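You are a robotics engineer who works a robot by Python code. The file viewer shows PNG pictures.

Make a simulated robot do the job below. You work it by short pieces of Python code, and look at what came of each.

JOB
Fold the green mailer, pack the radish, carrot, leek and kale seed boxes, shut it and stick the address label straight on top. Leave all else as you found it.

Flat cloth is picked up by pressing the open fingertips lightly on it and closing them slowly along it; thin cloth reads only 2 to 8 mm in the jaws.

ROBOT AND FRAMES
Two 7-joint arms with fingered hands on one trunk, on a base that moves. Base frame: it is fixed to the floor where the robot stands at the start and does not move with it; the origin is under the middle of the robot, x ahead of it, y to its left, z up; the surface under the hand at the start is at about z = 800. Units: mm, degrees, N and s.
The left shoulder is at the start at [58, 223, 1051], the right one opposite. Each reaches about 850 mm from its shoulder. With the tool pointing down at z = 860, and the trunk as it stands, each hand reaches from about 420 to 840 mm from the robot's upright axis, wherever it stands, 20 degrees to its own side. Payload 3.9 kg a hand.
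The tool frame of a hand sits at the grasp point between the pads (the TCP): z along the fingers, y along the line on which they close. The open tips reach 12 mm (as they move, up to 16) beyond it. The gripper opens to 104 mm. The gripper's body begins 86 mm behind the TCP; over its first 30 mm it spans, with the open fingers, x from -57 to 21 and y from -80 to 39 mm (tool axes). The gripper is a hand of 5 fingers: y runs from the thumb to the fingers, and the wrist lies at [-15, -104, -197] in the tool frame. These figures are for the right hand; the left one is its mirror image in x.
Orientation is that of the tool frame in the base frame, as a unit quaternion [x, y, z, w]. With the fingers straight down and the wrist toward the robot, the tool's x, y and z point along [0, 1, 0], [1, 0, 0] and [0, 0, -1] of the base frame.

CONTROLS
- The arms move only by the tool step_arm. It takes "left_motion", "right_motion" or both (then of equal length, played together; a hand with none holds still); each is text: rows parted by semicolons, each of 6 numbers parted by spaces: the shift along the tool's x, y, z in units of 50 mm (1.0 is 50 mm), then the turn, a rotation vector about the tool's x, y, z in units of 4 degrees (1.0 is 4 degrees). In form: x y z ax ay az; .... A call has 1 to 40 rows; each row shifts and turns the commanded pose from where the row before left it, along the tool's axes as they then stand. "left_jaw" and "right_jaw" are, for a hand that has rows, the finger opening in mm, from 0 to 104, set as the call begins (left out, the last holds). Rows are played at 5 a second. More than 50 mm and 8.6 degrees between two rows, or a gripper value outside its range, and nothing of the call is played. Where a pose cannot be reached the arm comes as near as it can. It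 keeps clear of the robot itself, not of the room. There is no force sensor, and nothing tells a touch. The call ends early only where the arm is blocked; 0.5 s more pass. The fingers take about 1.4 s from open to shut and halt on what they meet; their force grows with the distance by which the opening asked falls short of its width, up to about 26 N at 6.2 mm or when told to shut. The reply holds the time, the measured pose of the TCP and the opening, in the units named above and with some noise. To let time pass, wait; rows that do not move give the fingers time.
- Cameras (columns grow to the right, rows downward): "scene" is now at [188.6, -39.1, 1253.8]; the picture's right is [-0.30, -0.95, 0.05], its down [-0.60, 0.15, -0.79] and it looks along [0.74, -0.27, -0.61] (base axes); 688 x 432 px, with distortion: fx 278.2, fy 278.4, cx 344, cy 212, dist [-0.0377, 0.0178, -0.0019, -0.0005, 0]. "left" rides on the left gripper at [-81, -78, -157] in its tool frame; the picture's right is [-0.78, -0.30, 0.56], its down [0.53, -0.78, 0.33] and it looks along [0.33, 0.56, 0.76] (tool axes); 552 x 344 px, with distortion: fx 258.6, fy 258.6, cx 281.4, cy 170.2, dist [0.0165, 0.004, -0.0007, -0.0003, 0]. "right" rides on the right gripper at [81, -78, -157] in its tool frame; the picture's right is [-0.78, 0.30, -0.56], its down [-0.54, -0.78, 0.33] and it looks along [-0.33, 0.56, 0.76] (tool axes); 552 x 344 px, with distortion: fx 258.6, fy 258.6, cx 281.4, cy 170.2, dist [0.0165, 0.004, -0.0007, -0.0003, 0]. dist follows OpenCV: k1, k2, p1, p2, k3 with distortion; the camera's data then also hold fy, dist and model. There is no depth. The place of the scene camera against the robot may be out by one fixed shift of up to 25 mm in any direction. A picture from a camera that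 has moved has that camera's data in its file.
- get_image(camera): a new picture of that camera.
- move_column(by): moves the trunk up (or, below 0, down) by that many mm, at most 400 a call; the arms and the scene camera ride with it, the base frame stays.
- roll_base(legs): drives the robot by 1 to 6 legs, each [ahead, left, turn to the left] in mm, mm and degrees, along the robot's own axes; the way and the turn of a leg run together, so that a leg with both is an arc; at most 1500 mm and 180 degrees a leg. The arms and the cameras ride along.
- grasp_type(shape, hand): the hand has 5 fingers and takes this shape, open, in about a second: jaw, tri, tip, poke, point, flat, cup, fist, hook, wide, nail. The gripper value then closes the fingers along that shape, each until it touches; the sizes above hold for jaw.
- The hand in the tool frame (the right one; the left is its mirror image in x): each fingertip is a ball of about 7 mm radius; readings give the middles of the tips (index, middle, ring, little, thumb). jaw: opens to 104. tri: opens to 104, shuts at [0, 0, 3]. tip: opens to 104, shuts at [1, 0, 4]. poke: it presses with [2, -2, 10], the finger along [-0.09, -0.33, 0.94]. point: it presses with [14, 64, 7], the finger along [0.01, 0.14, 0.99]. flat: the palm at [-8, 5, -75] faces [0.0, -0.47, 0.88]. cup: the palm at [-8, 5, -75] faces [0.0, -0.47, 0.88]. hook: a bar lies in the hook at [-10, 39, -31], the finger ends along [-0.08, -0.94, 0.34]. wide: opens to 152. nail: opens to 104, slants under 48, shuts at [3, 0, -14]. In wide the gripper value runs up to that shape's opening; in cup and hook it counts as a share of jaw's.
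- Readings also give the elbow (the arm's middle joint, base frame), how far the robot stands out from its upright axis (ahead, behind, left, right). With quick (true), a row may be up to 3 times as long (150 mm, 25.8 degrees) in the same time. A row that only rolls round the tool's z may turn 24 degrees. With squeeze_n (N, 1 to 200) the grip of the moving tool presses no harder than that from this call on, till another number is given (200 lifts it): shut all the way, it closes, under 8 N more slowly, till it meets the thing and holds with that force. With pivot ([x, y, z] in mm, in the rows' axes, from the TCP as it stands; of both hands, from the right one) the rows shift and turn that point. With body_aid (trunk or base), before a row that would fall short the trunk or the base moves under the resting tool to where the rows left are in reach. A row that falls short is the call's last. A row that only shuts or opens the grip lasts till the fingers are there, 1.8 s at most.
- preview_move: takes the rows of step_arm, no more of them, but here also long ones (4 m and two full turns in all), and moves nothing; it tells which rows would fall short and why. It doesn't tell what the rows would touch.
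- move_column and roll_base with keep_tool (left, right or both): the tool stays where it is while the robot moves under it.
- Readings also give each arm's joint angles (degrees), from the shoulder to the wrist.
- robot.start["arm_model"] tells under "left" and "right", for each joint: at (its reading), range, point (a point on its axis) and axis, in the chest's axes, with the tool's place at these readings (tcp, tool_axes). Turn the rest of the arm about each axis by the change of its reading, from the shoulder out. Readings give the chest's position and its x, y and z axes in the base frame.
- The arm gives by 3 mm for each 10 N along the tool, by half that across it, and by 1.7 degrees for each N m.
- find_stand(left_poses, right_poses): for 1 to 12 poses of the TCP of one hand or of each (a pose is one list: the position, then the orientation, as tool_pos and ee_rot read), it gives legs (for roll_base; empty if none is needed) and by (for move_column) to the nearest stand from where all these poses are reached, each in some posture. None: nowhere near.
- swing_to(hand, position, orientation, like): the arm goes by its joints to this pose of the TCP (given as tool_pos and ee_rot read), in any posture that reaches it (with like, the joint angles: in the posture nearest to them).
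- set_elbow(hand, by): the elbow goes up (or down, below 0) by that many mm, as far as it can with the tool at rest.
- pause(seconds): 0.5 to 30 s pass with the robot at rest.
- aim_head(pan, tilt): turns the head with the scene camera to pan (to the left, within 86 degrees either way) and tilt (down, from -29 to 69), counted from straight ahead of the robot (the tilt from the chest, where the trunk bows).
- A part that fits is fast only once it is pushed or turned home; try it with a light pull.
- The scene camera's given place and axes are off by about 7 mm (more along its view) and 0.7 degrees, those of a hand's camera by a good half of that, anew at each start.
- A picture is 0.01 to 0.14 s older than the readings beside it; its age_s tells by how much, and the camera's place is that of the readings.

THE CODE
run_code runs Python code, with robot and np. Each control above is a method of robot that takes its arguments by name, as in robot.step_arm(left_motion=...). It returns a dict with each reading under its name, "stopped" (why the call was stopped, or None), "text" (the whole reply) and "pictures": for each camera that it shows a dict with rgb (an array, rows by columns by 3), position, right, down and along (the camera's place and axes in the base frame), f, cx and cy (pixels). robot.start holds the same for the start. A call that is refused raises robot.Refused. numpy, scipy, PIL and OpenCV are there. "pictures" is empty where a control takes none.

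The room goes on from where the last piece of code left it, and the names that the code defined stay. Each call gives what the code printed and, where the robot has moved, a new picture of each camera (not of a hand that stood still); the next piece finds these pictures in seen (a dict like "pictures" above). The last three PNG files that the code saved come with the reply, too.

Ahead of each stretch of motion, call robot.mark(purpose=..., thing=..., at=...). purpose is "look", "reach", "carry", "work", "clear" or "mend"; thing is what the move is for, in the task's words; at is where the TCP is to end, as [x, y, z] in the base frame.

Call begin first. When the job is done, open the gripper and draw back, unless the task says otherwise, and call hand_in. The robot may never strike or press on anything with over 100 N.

Request:
begin()

```text
The code runs in /workdir/runs/start0.
clock: 0.0
left_tool_pos: [477.1, 19.4, 1078.7]
left_ee_rot: [0.707, 0.707, 0.0, -0.002]
left_grip_width: 103.7
left_shape: jaw
left_fingertips: [[-6.1, 58.1, 3.0], [11.3, 58.8, 4.5], [27.7, 60.4, 0.5], [42.8, 57.2, -19.2], [-0.4, -59.2, 2.4]]
left_joint angles: [110.8, 16.2, -59.8, 101.7, 68.1, -115.2, 74.0]
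left_elbow: [368.9, 295.4, 1124.2]
right_tool_pos: [351.0, -441.0, 1028.7]
right_ee_rot: [0.707, 0.707, 0.0, -0.001]
right_grip_width: 103.8
right_shape: jaw
right_fingertips: [[6.0, 58.4, 3.5], [-11.1, 59.2, 4.7], [-28.2, 58.8, -0.1], [-43.6, 57.5, -18.8], [-0.1, -59.5, 1.3]]
right_joint angles: [53.7, 123.6, -26.9, 120.8, 113.1, -59.6, 14.1]
right_elbow: [-52.4, -500.8, 1190.4]
trunk travel left (down, up): [-175.0, 216.0]
robot x, y, heading: [2.5, 1.4, 0.2]
stands out: [552.0, 424.0, 364.0, 575.0]
chest position: [18.5, -1.4, 1056.7]
chest axes: [[0.9859, 0.0003, -0.1672], [0.0, 1.0, 0.0017], [0.1672, -0.0017, 0.9859]]
head pan, tilt: [-17.9, 28.7]
at 0 s; pictures: scene, right, left
```

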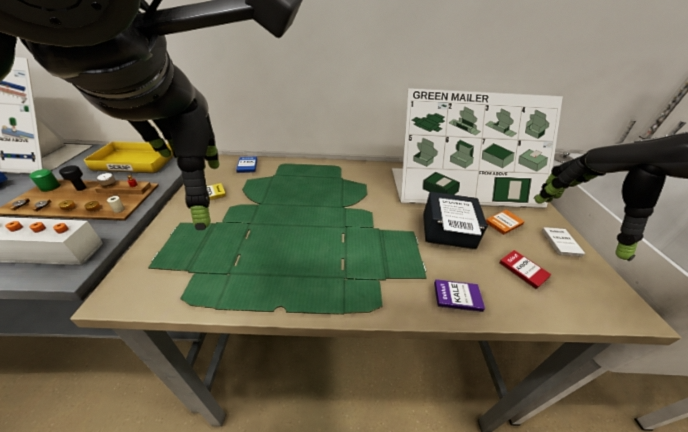

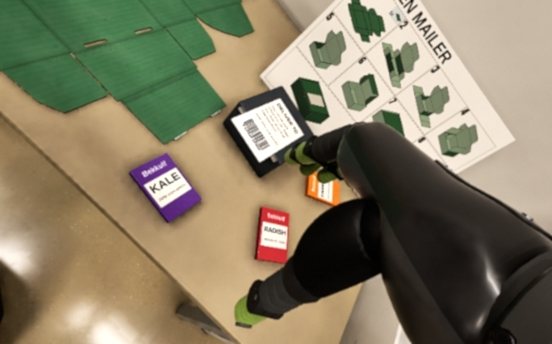

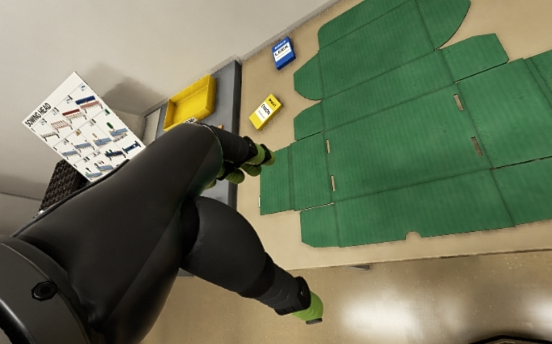

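```python
import cv2, numpy as np
from PIL import Image
print(robot.start.keys())
print(robot.start['text'] if 'text' in robot.start else '')
print(robot.start['arm_model'])
P=robot.start['pictures']
for k,v in P.items():
    print(k,{a:(b if a!='rgb' else b.shape) for a,b in v.items()})
def crop(pic,x0,y0,x1,y1,s,name):
    im=pic['rgb'] if isinstance(pic,dict) else pic
    c=cv2.resize(im[y0:y1,x0:x1],None,fx=s,fy=s,interpolation=cv2.INTER_CUBIC)
    Image.fromarray(c).save(name)
crop(P['scene'],390,80,580,215,7,'a.png')
crop(P['right'],240,0,530,200,5,'b.png')
crop(P['scene'],130,140,440,330,4,'c.png')
```

```text
dict_keys(['stopped', 'text', 'clock', 'left_tool_pos', 'left_ee_rot', 'left_grip_width', 'left_shape', 'left_fingertips', 'left_joint angles', 'left_elbow', 'right_tool_pos', 'right_ee_rot', 'right_grip_width', 'right_shape', 'right_fingertips', 'right_joint angles', 'right_elbow', 'trunk travel left (down, up)', 'robot x, y, heading', 'stands out', 'chest position', 'chest axes', 'head pan, tilt', 'pictures', 'arm_model'])
clock: 0.0
left_tool_pos: [477.1, 19.4, 1078.7]
left_ee_rot: [0.707, 0.707, 0.0, -0.002]
left_grip_width: 103.7
left_shape: jaw
left_fingertips: [[-6.1, 58.1, 3.0], [11.3, 58.8, 4.5], [27.7, 60.4, 0.5], [42.8, 57.2, -19.2], [-0.4, -59.2, 2.4]]
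left_joint angles: [110.8, 16.2, -59.8, 101.7, 68.1, -115.2, 74.0]
left_elbow: [368.9, 295.4, 1124.2]
right_tool_pos: [351.0, -441.0, 1028.7]
right_ee_rot: [0.707, 0.707, 0.0, -0.001]
right_grip_width: 103.8
right_shape: jaw
right_fingertips: [[6.0, 58.4, 3.5], [-11.1, 59.2, 4.7], [-28.2, 58.8, -0.1], [-43.6, 57.5, -18.8], [-0.1, -59.5, 1.3]]
right_joint angles: [53.7, 123.6, -26.9, 120.8, 113.1, -59.6, 14.1]
right_elbow: [-52.4, -500.8, 1190.4]
trunk travel left (down, up): [-175.0, 216.0]
robot x, y, heading: [2.5, 1.4, 0.2]
stands out: [552.0, 424.0, 364.0, 575.0]
chest position: [18.5, -1.4, 1056.7]
chest axes: [[0.9859, 0.0003, -0.1672], [0.0, 1.0, 0.0017], [0.1672, -0.0017, 0.9859]]
head pan, tilt: [-17.9, 28.7]
{'left': {'at': [110.81, 16.18, -59.84, 101.74, 68.08, -115.16, 73.99], 'range': [[-66.0, 170.0], [-23.0, 147.0], [-147.0, 147.0], [2.0, 144.0], [-164.0, 164.0], [-115.0, 115.0], [-172.0, 172.0]], 'point': [[39.2, 155.4, 0.3], [39.2, 224.9, 0.1], [127.4, 252.3, 33.7], [334.2, 299.7, 123.1], [338.6, 217.7, 178.1], [310.3, 39.0, 275.9], [350.3, 38.9, 238.1]], 'axis': [[-0.0003, -1.0, 0.0017], [-0.3559, 0.0017, 0.9345], [-0.8976, -0.2789, -0.3414], [0.4384, -0.484, -0.7573], [0.1377, 0.8688, -0.4756], [-0.6603, -0.2774, -0.6979], [-0.7268, 0.0019, 0.6869]], 'slides': [False, False, False, False, False, False, False], 'tcp': [446.2, 23.5, 98.9], 'tool_axes': [[0.0002, 1.0, -0.0025], [0.986, 0.0002, 0.167], [0.167, -0.0025, -0.9859]]}, 'right': {'at': [53.74, 123.63, -26.9, 120.76, 113.05, -59.55, 14.12], 'range': [[-66.0, 170.0], [-23.0, 147.0], [-147.0, 147.0], [2.0, 144.0], [-164.0, 164.0], [-115.0, 115.0], [-172.0, 172.0]], 'point': [[39.1, -151.7, 0.8], [39.1, -221.2, 0.9], [-4.8, -303.0, 33.2], [-90.7, -498.8, 118.5], [1.3, -495.2, 154.3], [195.1, -451.9,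 207.6], [235.1, -452.0, 169.9]], 'axis': [[-0.0003, -1.0, 0.0017], [-0.5909, -0.0012, -0.8067], [-0.447, -0.832, 0.3287], [-0.3316, 0.4953, 0.8029], [0.9425, 0.2108, 0.2592], [0.1674, -0.9694, 0.1795], [0.7269, -0.0016, -0.6867]], 'slides': [False, False, False, False, False, False, False], 'tcp': [331.1, -437.3, 30.6], 'tool_axes': [[0.0001, 1.0, -0.0022], [0.9859, 0.0003, 0.1672], [0.1672, -0.0022, -0.9859]]}}
scene {'position': array([ 188.6,  -39.1, 1253.8]), 'right': array([-0.303 , -0.9517,  0.0497]), 'down': array([-0.5979,  0.1492, -0.7876]), 'along': array([ 0.7421, -0.2684, -0.6142]), 'f': 278.2, 'cx': 344.0, 'cy': 212.0, 'fy': 278.4, 'dist': array([-0.0377,  0.0178, -0.0019, -0.0005,  0.    ]), 'model': 'radial', 'age_s': 0.048, 'rgb': (432, 688, 3)}
right {'position': array([ 274. , -358.7, 1186.5]), 'right': array([ 0.2974, -0.7768,  0.5551]), 'down': array([-0.7764, -0.5351, -0.3329]), 'along': array([ 0.5557, -0.3319, -0.7623]), 'f': 258.6, 'cx': 281.4, 'cy': 170.2, 'fy': 258.6, 'dist': array([ 0.0165,  0.004 , -0.0007, -0.0003,  0.    ]), 'model': 'radial', 'age_s': 0.054, 'rgb': (344, 552, 3)}
left {'position': array([ 399.3,  -61.7, 1235.2]), 'right': array([-0.2972, -0.7769, -0.555 ]), 'down': array([-0.7772,  0.5345, -0.332 ]), 'along': array([ 0.5546,  0.3327, -0.7627]), 'f': 258.6, 'cx': 281.4, 'cy': 170.2, 'fy': 258.6, 'dist': array([ 0.0165,  0.004 , -0.0007, -0.0003,  0.    ]), 'model': 'radial', 'age_s': 0.037, 'rgb': (344, 552, 3)}
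at 0 s; pictures: a.png, b.png, c.png
```

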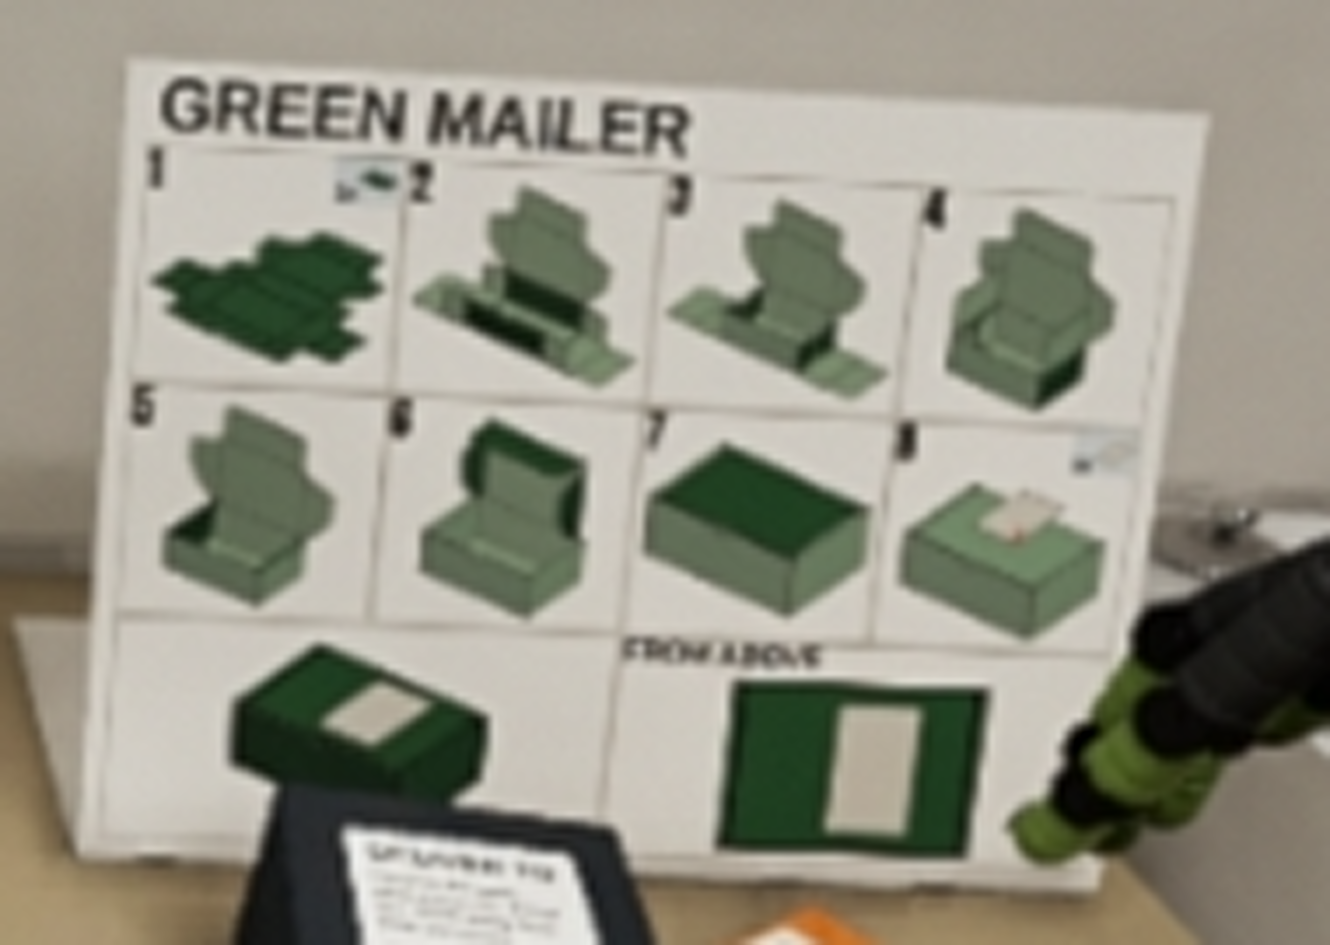

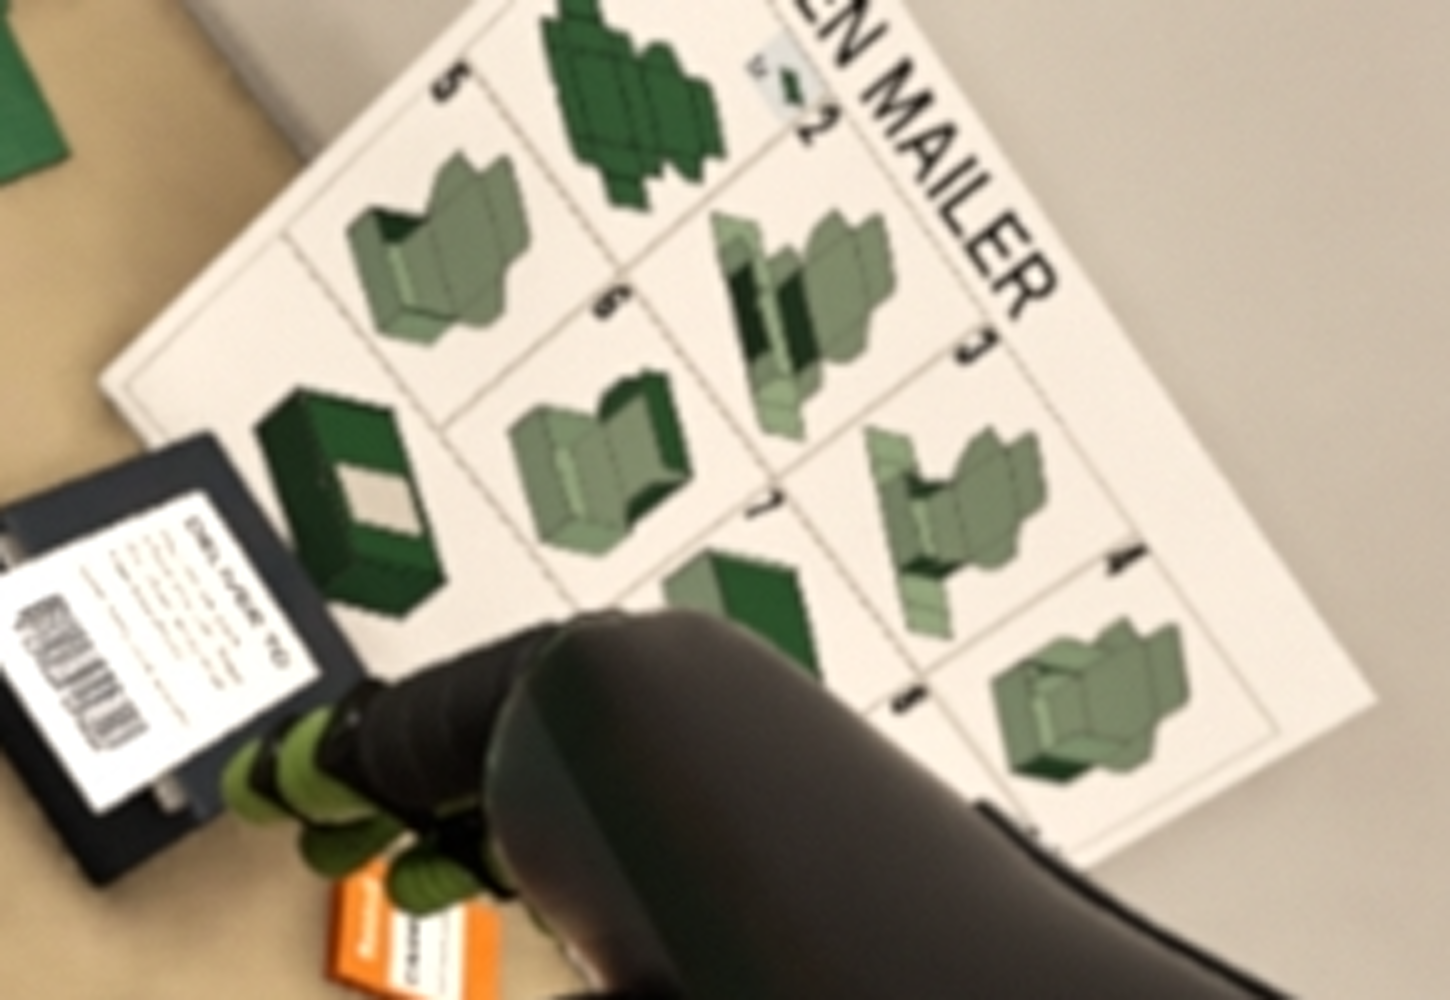

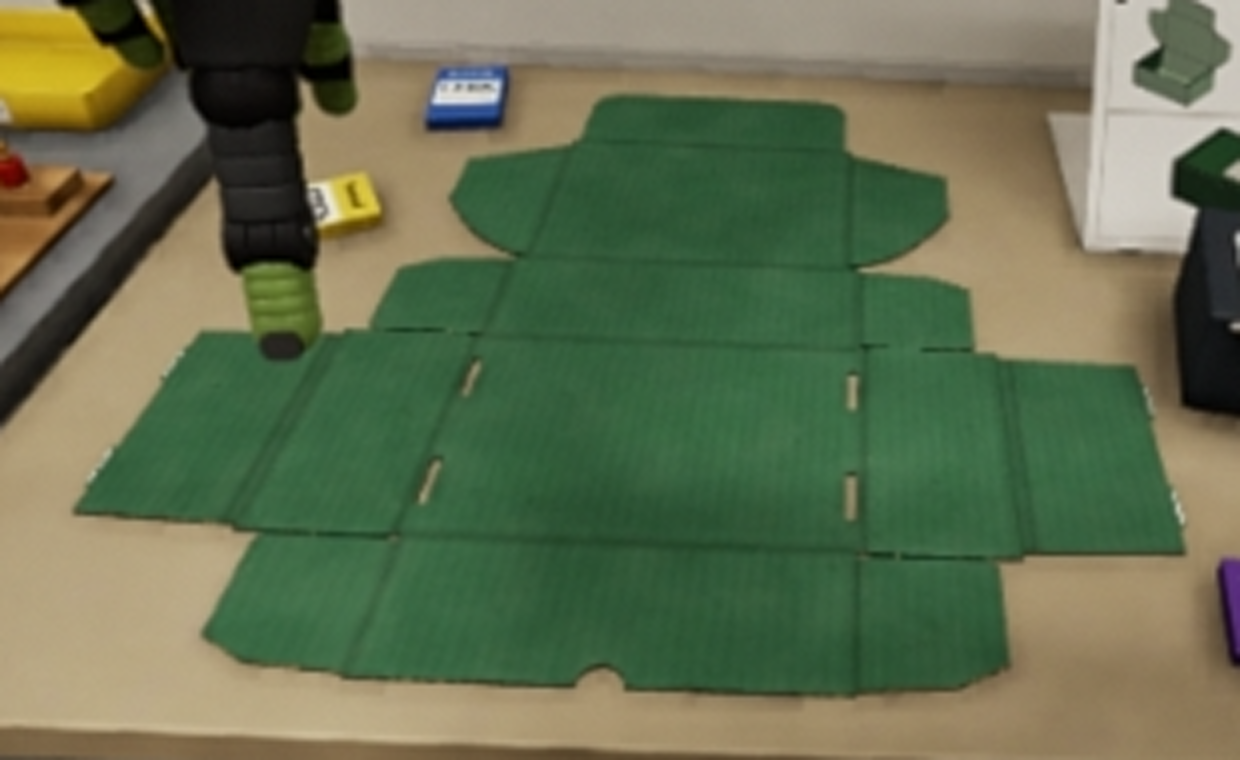

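```python
from scipy.spatial.transform import Rotation as Rot
def K(p): return np.array([[p['f'],0,p['cx']],[0,p.get('fy',p['f']),p['cy']],[0,0,1.]])
def Rc(p): return np.array([p['right'],p['down'],p['along']])
def proj(p,X):
    X=np.atleast_2d(np.array(X,float))
    c=(X-p['position'])@Rc(p).T
    x=c[:,0]/c[:,2];y=c[:,1]/c[:,2]
    k1,k2,p1,p2,k3=p['dist'];r2=x*x+y*y
    d=1+k1*r2+k2*r2*r2+k3*r2**3
    xd=x*d+2*p1*x*y+p2*(r2+2*x*x);yd=y*d+p1*(r2+2*y*y)+2*p2*x*y
    return np.stack([xd*p['f']+p['cx'],yd*p.get('fy',p['f'])+p['cy']],1)
def ray(p,uv):
    u=cv2.undistortPoints(np.array(uv,float).reshape(-1,1,2),K(p),np.array(p['dist'],float)).reshape(-1,2)
    d=np.c_[u,np.ones(len(u))]@Rc(p)
    return d/np.linalg.norm(d,axis=1)[:,None]
def bp(p,uv,z=800):
    d=ray(p,uv);t=(z-p['position'][2])/d[:,2]
    return p['position']+d*t[:,None]
def avgpic(cam,n=6):
    ps=[robot.get_image(camera=cam)['pictures'][cam] for i in range(n)]
    q=dict(ps[0]);q['rgb']=np.mean([p['rgb'].astype(float) for p in ps],0).round().astype(np.uint8)
    for k in ['position','right','down','along']: q[k]=np.mean([p[k] for p in ps],0)
    return q
def topview(p,x0,x1,y0,y1,z=800,s=1.5,name=None,grid=50):
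    xs=np.arange(x1,x0,-1/s);ys=np.arange(y1,y0,-1/s)
    XX,YY=np.meshgrid(xs,ys,indexing='ij')
    uv=proj(p,np.c_[XX.ravel(),YY.ravel(),np.full(XX.size,z)]).astype(np.float32)
    im=cv2.remap(p['rgb'],uv[:,0].reshape(XX.shape),uv[:,1].reshape(XX.shape),cv2.INTER_CUBIC)
    if grid:
        for x in np.arange(np.ceil(x0/grid)*grid,x1,grid):
            for y in np.arange(np.ceil(y0/grid)*grid,y1,grid):
                cv2.drawMarker(im,(int((y1-y)*s),int((x1-x)*s)),(255,0,0),cv2.MARKER_CROSS,5)
            cv2.putText(im,str(int(x)),(0,int((x1-x)*s)),0,.4,(255,255,0))
        for y in np.arange(np.ceil(y0/grid)*grid,y1,grid):
            cv2.putText(im,str(int(y)),(int((y1-y)*s)-10,12),0,.4,(255,255,0))
    if name: Image.fromarray(im).save(name)
    return im
S0=avgpic('scene');L0=avgpic('left');R0=avgpic('right')
topview(S0,200,1100,-750,350,800,1.2,'a.png');topview(L0,200,1100,-750,350,800,1.2,'b.png');topview(R0,200,1100,-750,350,800,1.2,'c.png');
```

```text
at 0 s; pictures: a.png, b.png, c.png
```

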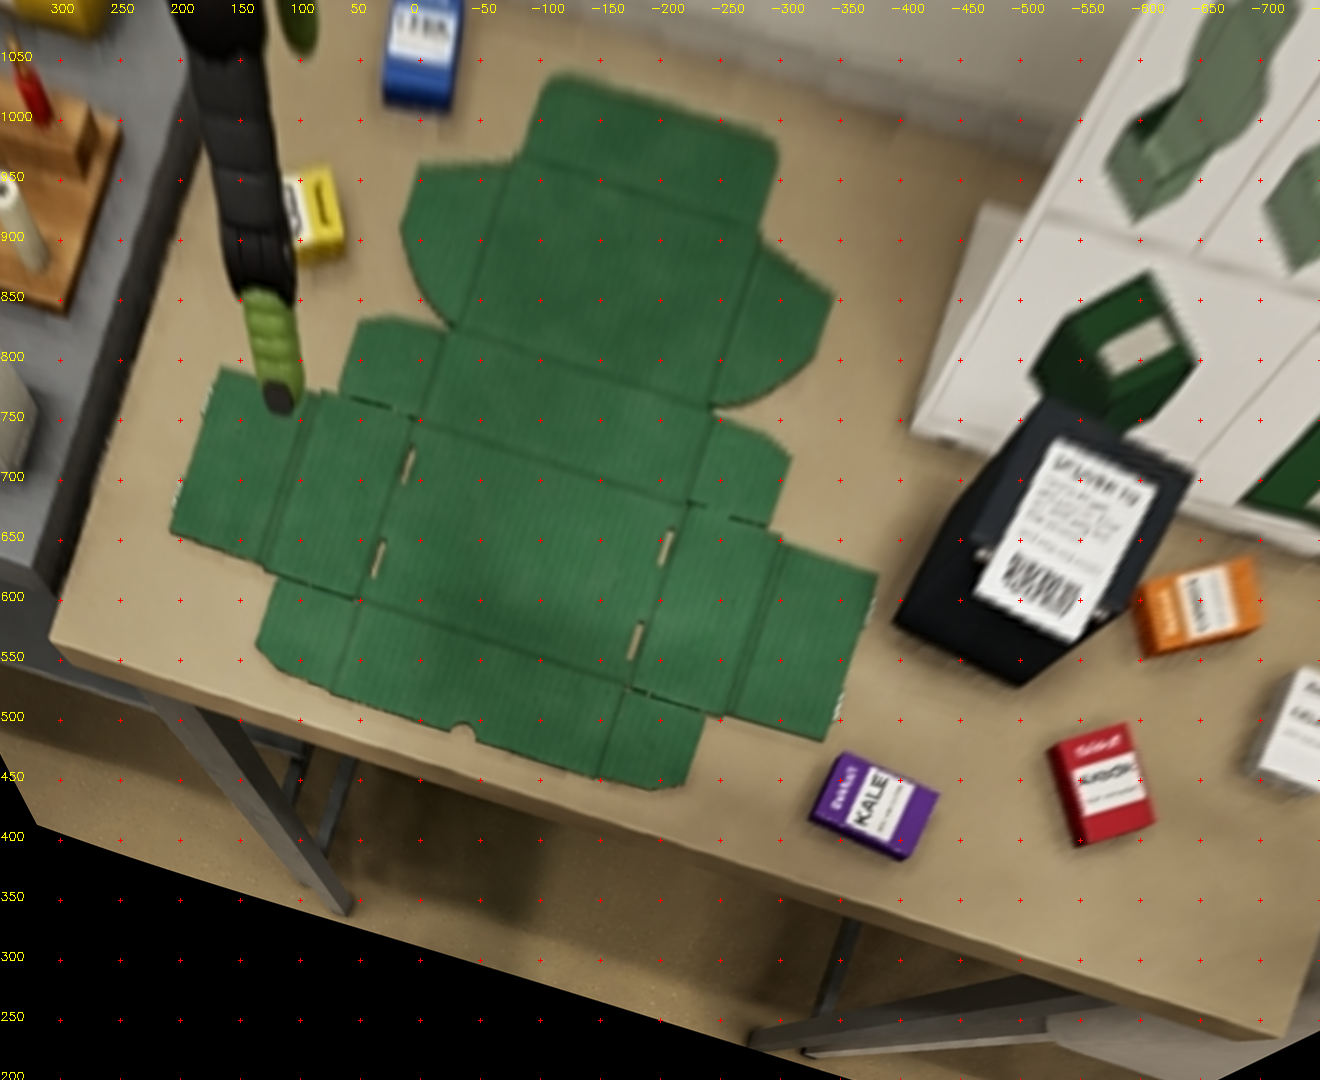

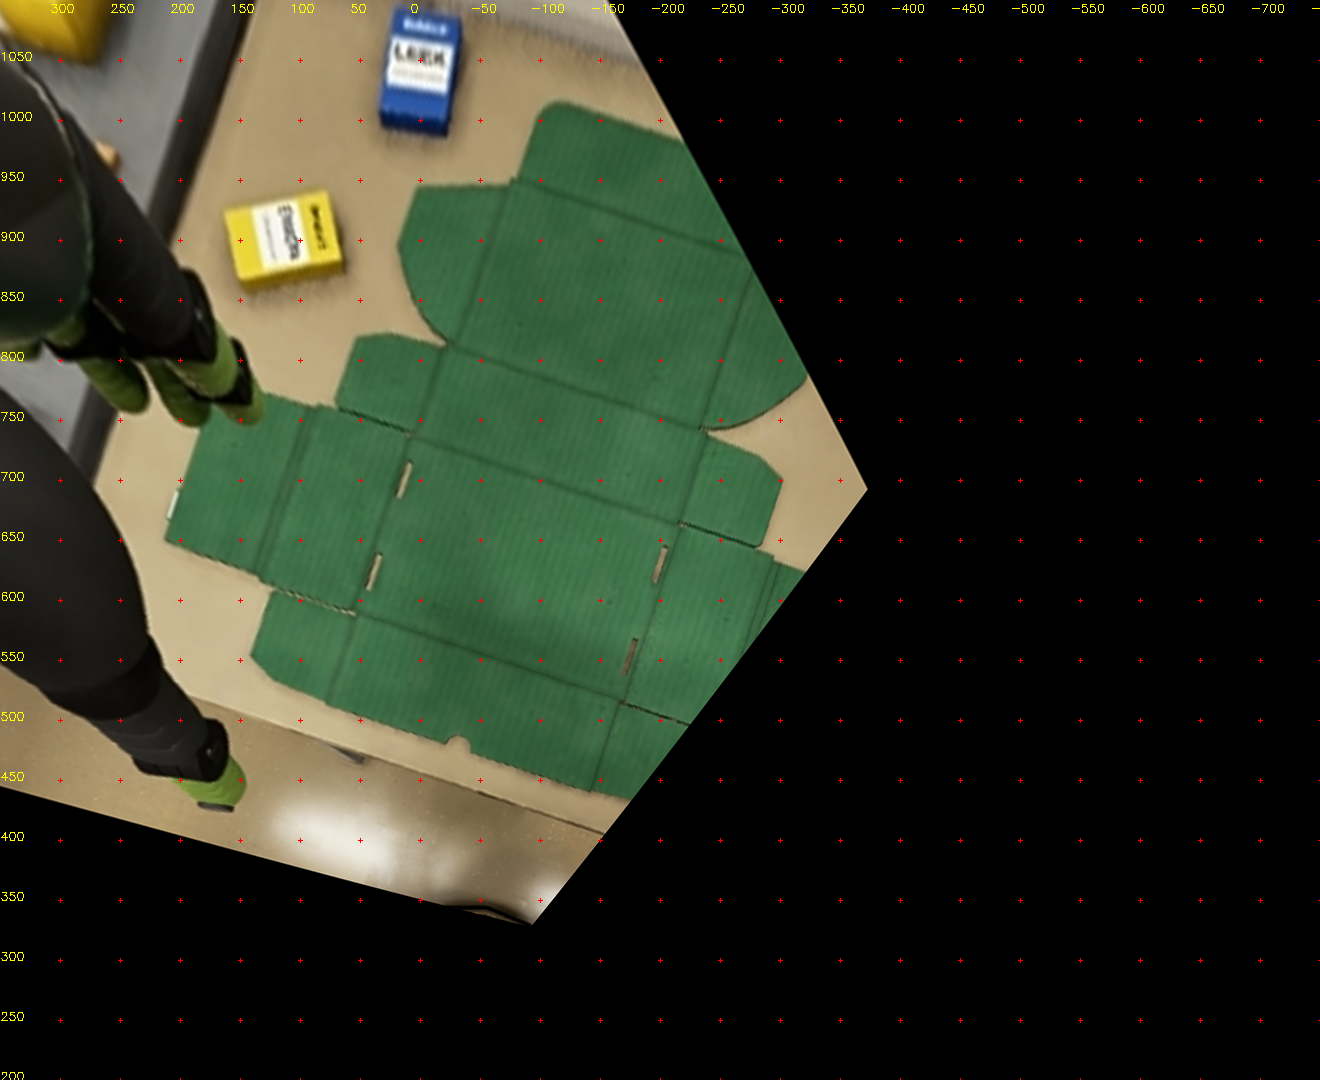

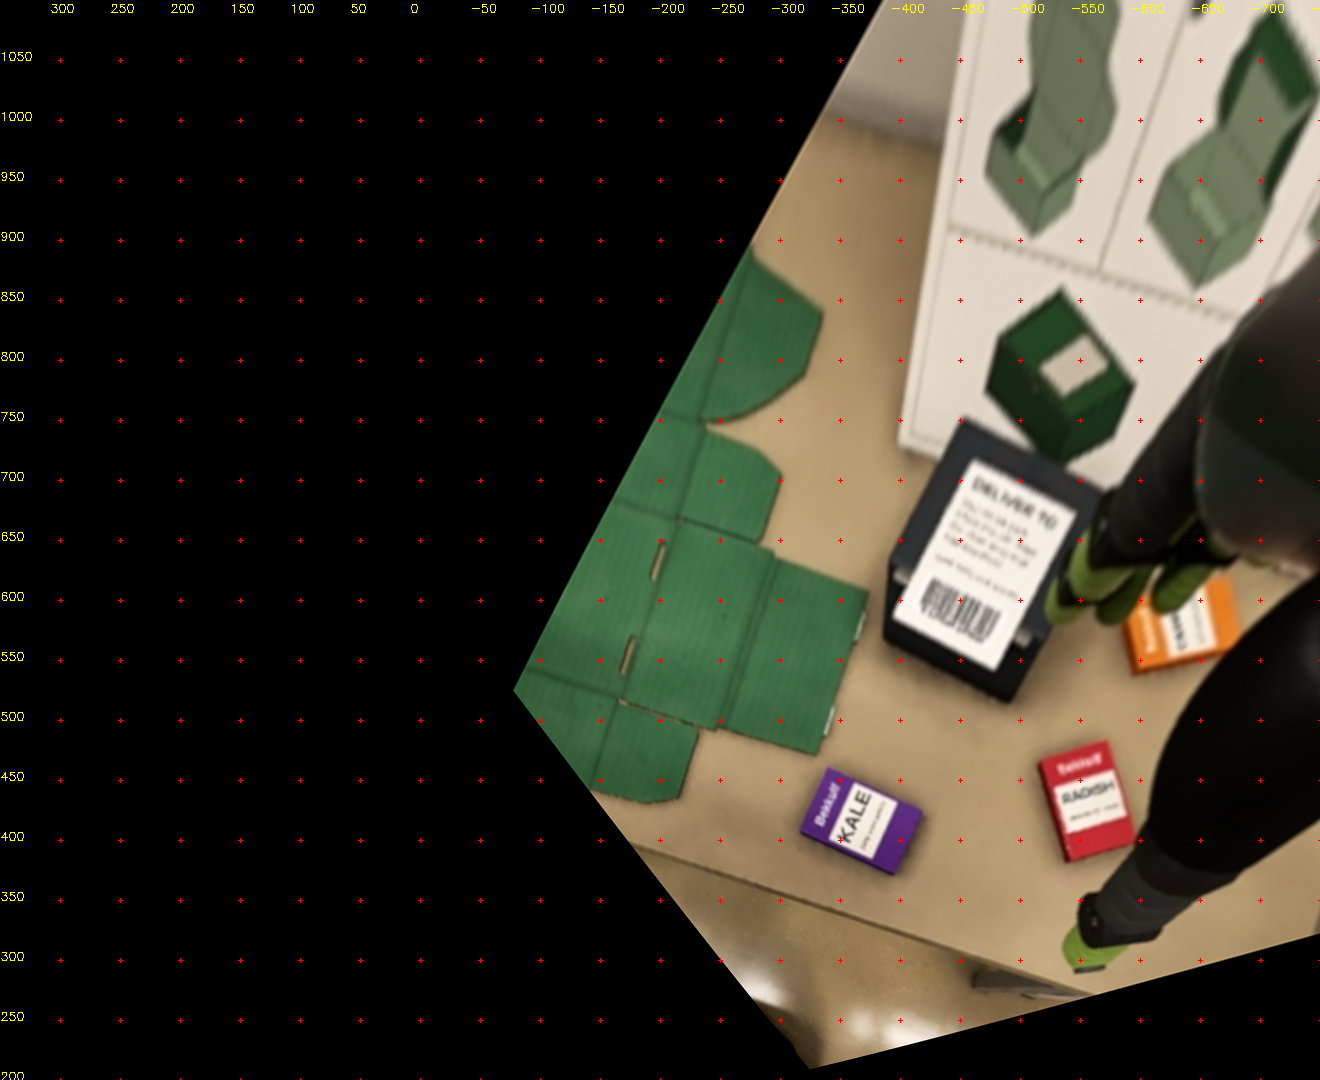

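```python
def zoom(p,x0,y0,x1,y1,s): return cv2.resize(p['rgb'][y0:y1,x0:x1],None,fx=s,fy=s,interpolation=cv2.INTER_LANCZOS4)
def gam(im,g=0.6): return (255*(im/255.)**g).astype(np.uint8)
def save(im,n): Image.fromarray(im).save(n)
a=np.hstack([zoom(R0,220,264,300,344,7),zoom(R0,275,120,355,200,7)])
b=np.hstack([zoom(L0,260,264,340,344,7),zoom(L0,205,120,285,200,7)])
save(gam(np.vstack([a,b])),'a.png')
save(gam(zoom(S0,520,130,688,280,7)),'b.png')
save(gam(np.hstack([zoom(S0,410,180,510,260,7),zoom(R0,215,90,315,170,7)])),'c.png')
```

```text
at 0 s; pictures: a.png, b.png, c.png
```

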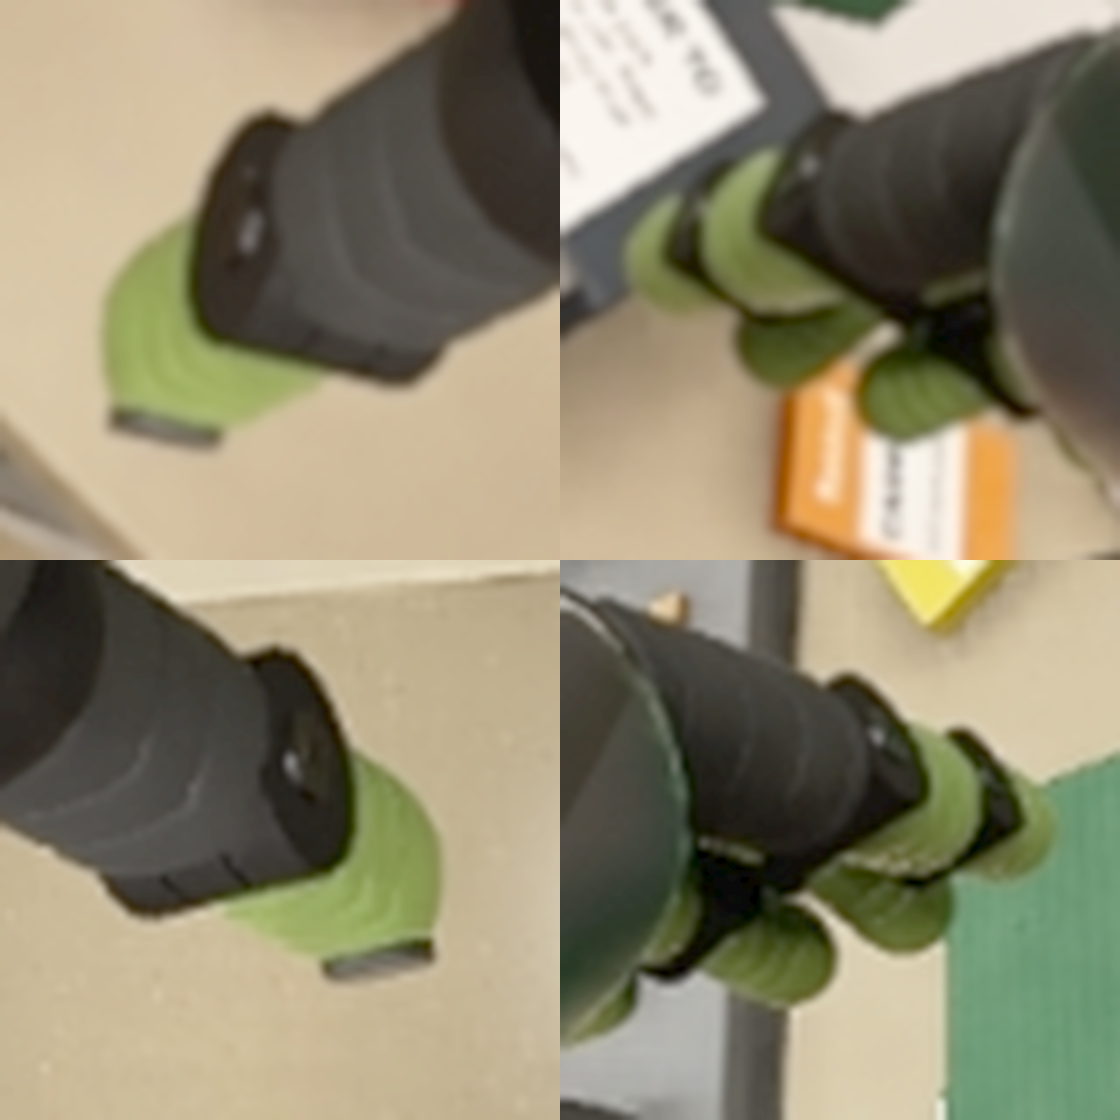

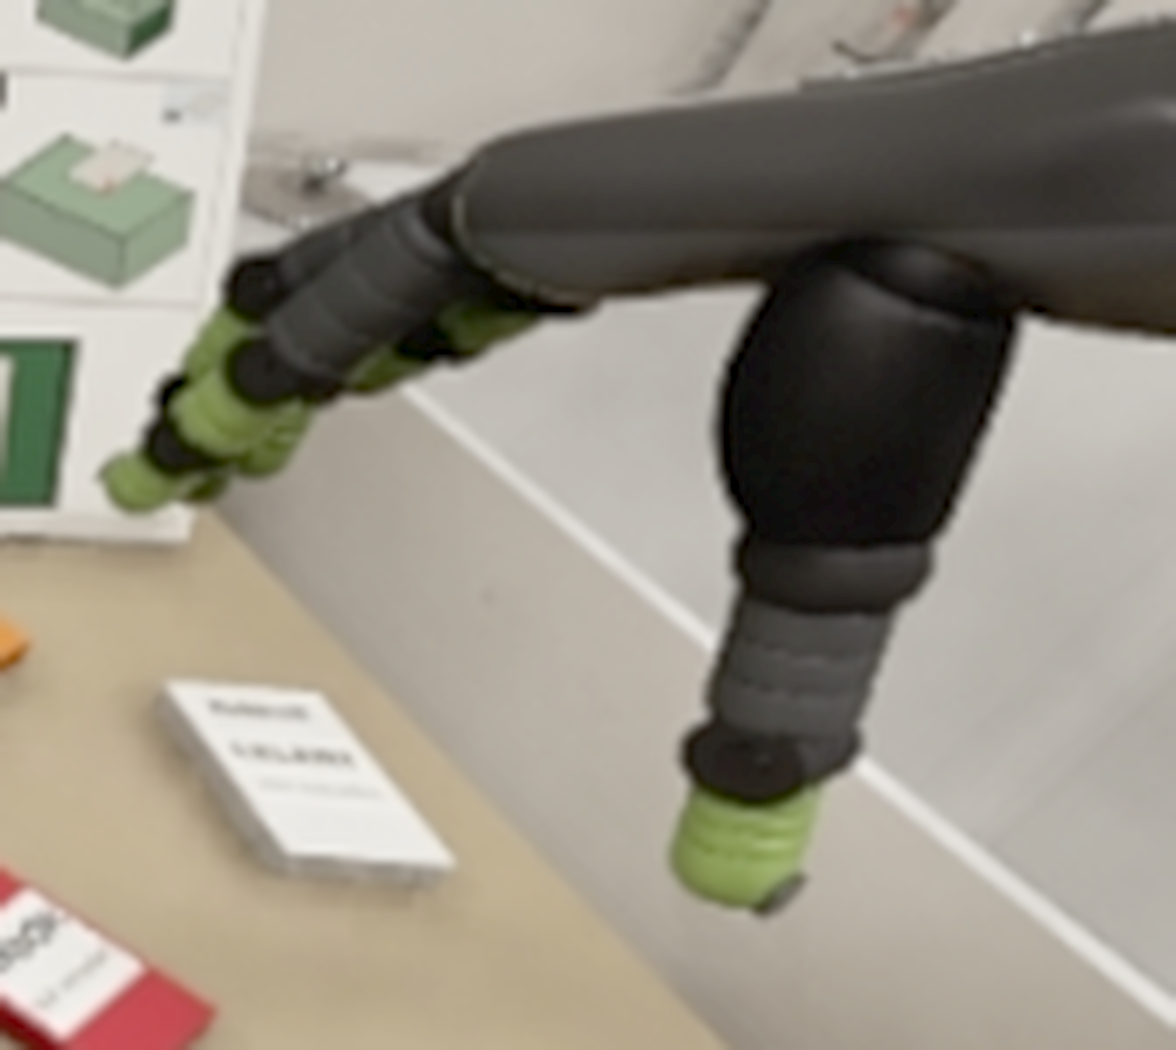

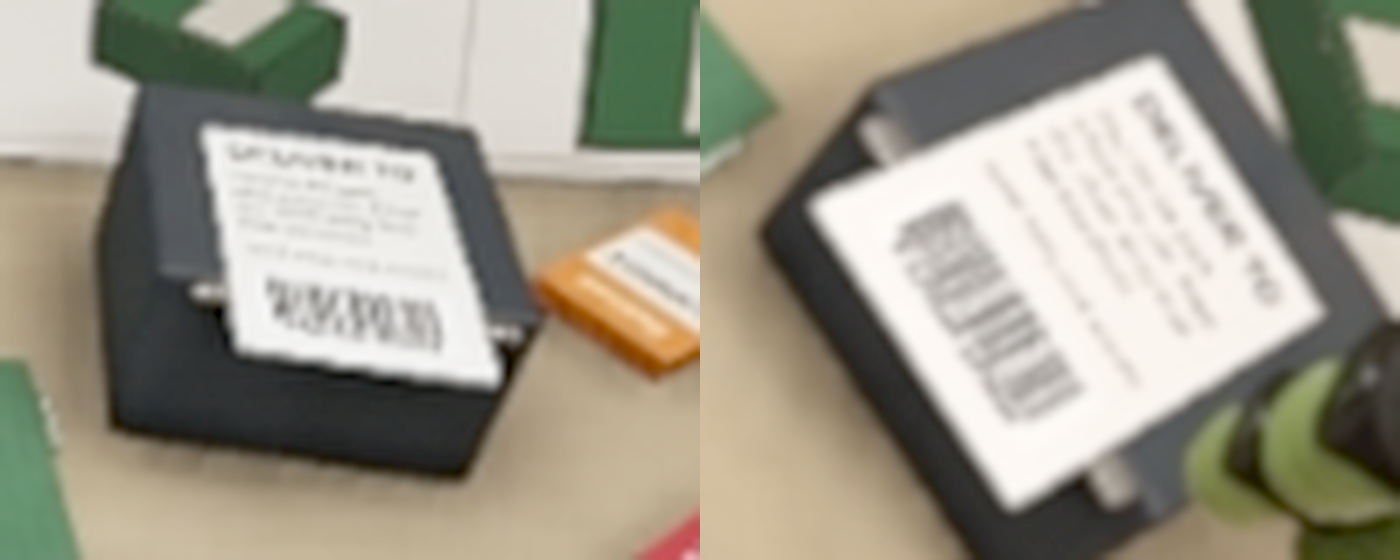

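```python
def Rz(a):
    a=np.radians(a);return np.array([[np.cos(a),-np.sin(a),0],[np.sin(a),np.cos(a),0],[0,0,1.]])
def planeview(p,O,U,V,u0,u1,v0,v1,s=2,name=None,grid=20,lab=40):
    us=np.arange(u1,u0,-1/s);vs=np.arange(v1,v0,-1/s)
    UU,VV=np.meshgrid(us,vs,indexing='ij')
    X=np.array(O)+UU.reshape(-1,1)*np.array(U)+VV.reshape(-1,1)*np.array(V)
    uv=proj(p,X).astype(np.float32)
    im=cv2.remap(p['rgb'],uv[:,0].reshape(UU.shape),uv[:,1].reshape(UU.shape),cv2.INTER_CUBIC)
    im=gam(im,0.75)
    if grid:
        for x in np.arange(np.ceil(u0/grid)*grid,u1,grid):
            for y in np.arange(np.ceil(v0/grid)*grid,v1,grid):
                cv2.circle(im,(int(round((v1-y)*s)),int(round((u1-x)*s))),1,(255,0,0),-1)
            if x%lab==0: cv2.putText(im,str(int(x)),(0,int((u1-x)*s)+4),0,.4,(255,255,0))
        for y in np.arange(np.ceil(v0/grid)*grid,v1,grid):
            if y%lab==0: cv2.putText(im,str(int(y)),(int((v1-y)*s)-12,12),0,.4,(255,255,0))
    if name: save(im,name)
    return im
A=Rz(-17.7)
O=np.array([626.5,-81,802.])
for p,n in [(S0,'a.png'),(L0,'b.png'),(R0,'c.png')]:
    planeview(p,O,A[:,0],A[:,1],-200,400,-310,310,2,n)
```

```text
at 0 s; pictures: a.png, b.png, c.png
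```

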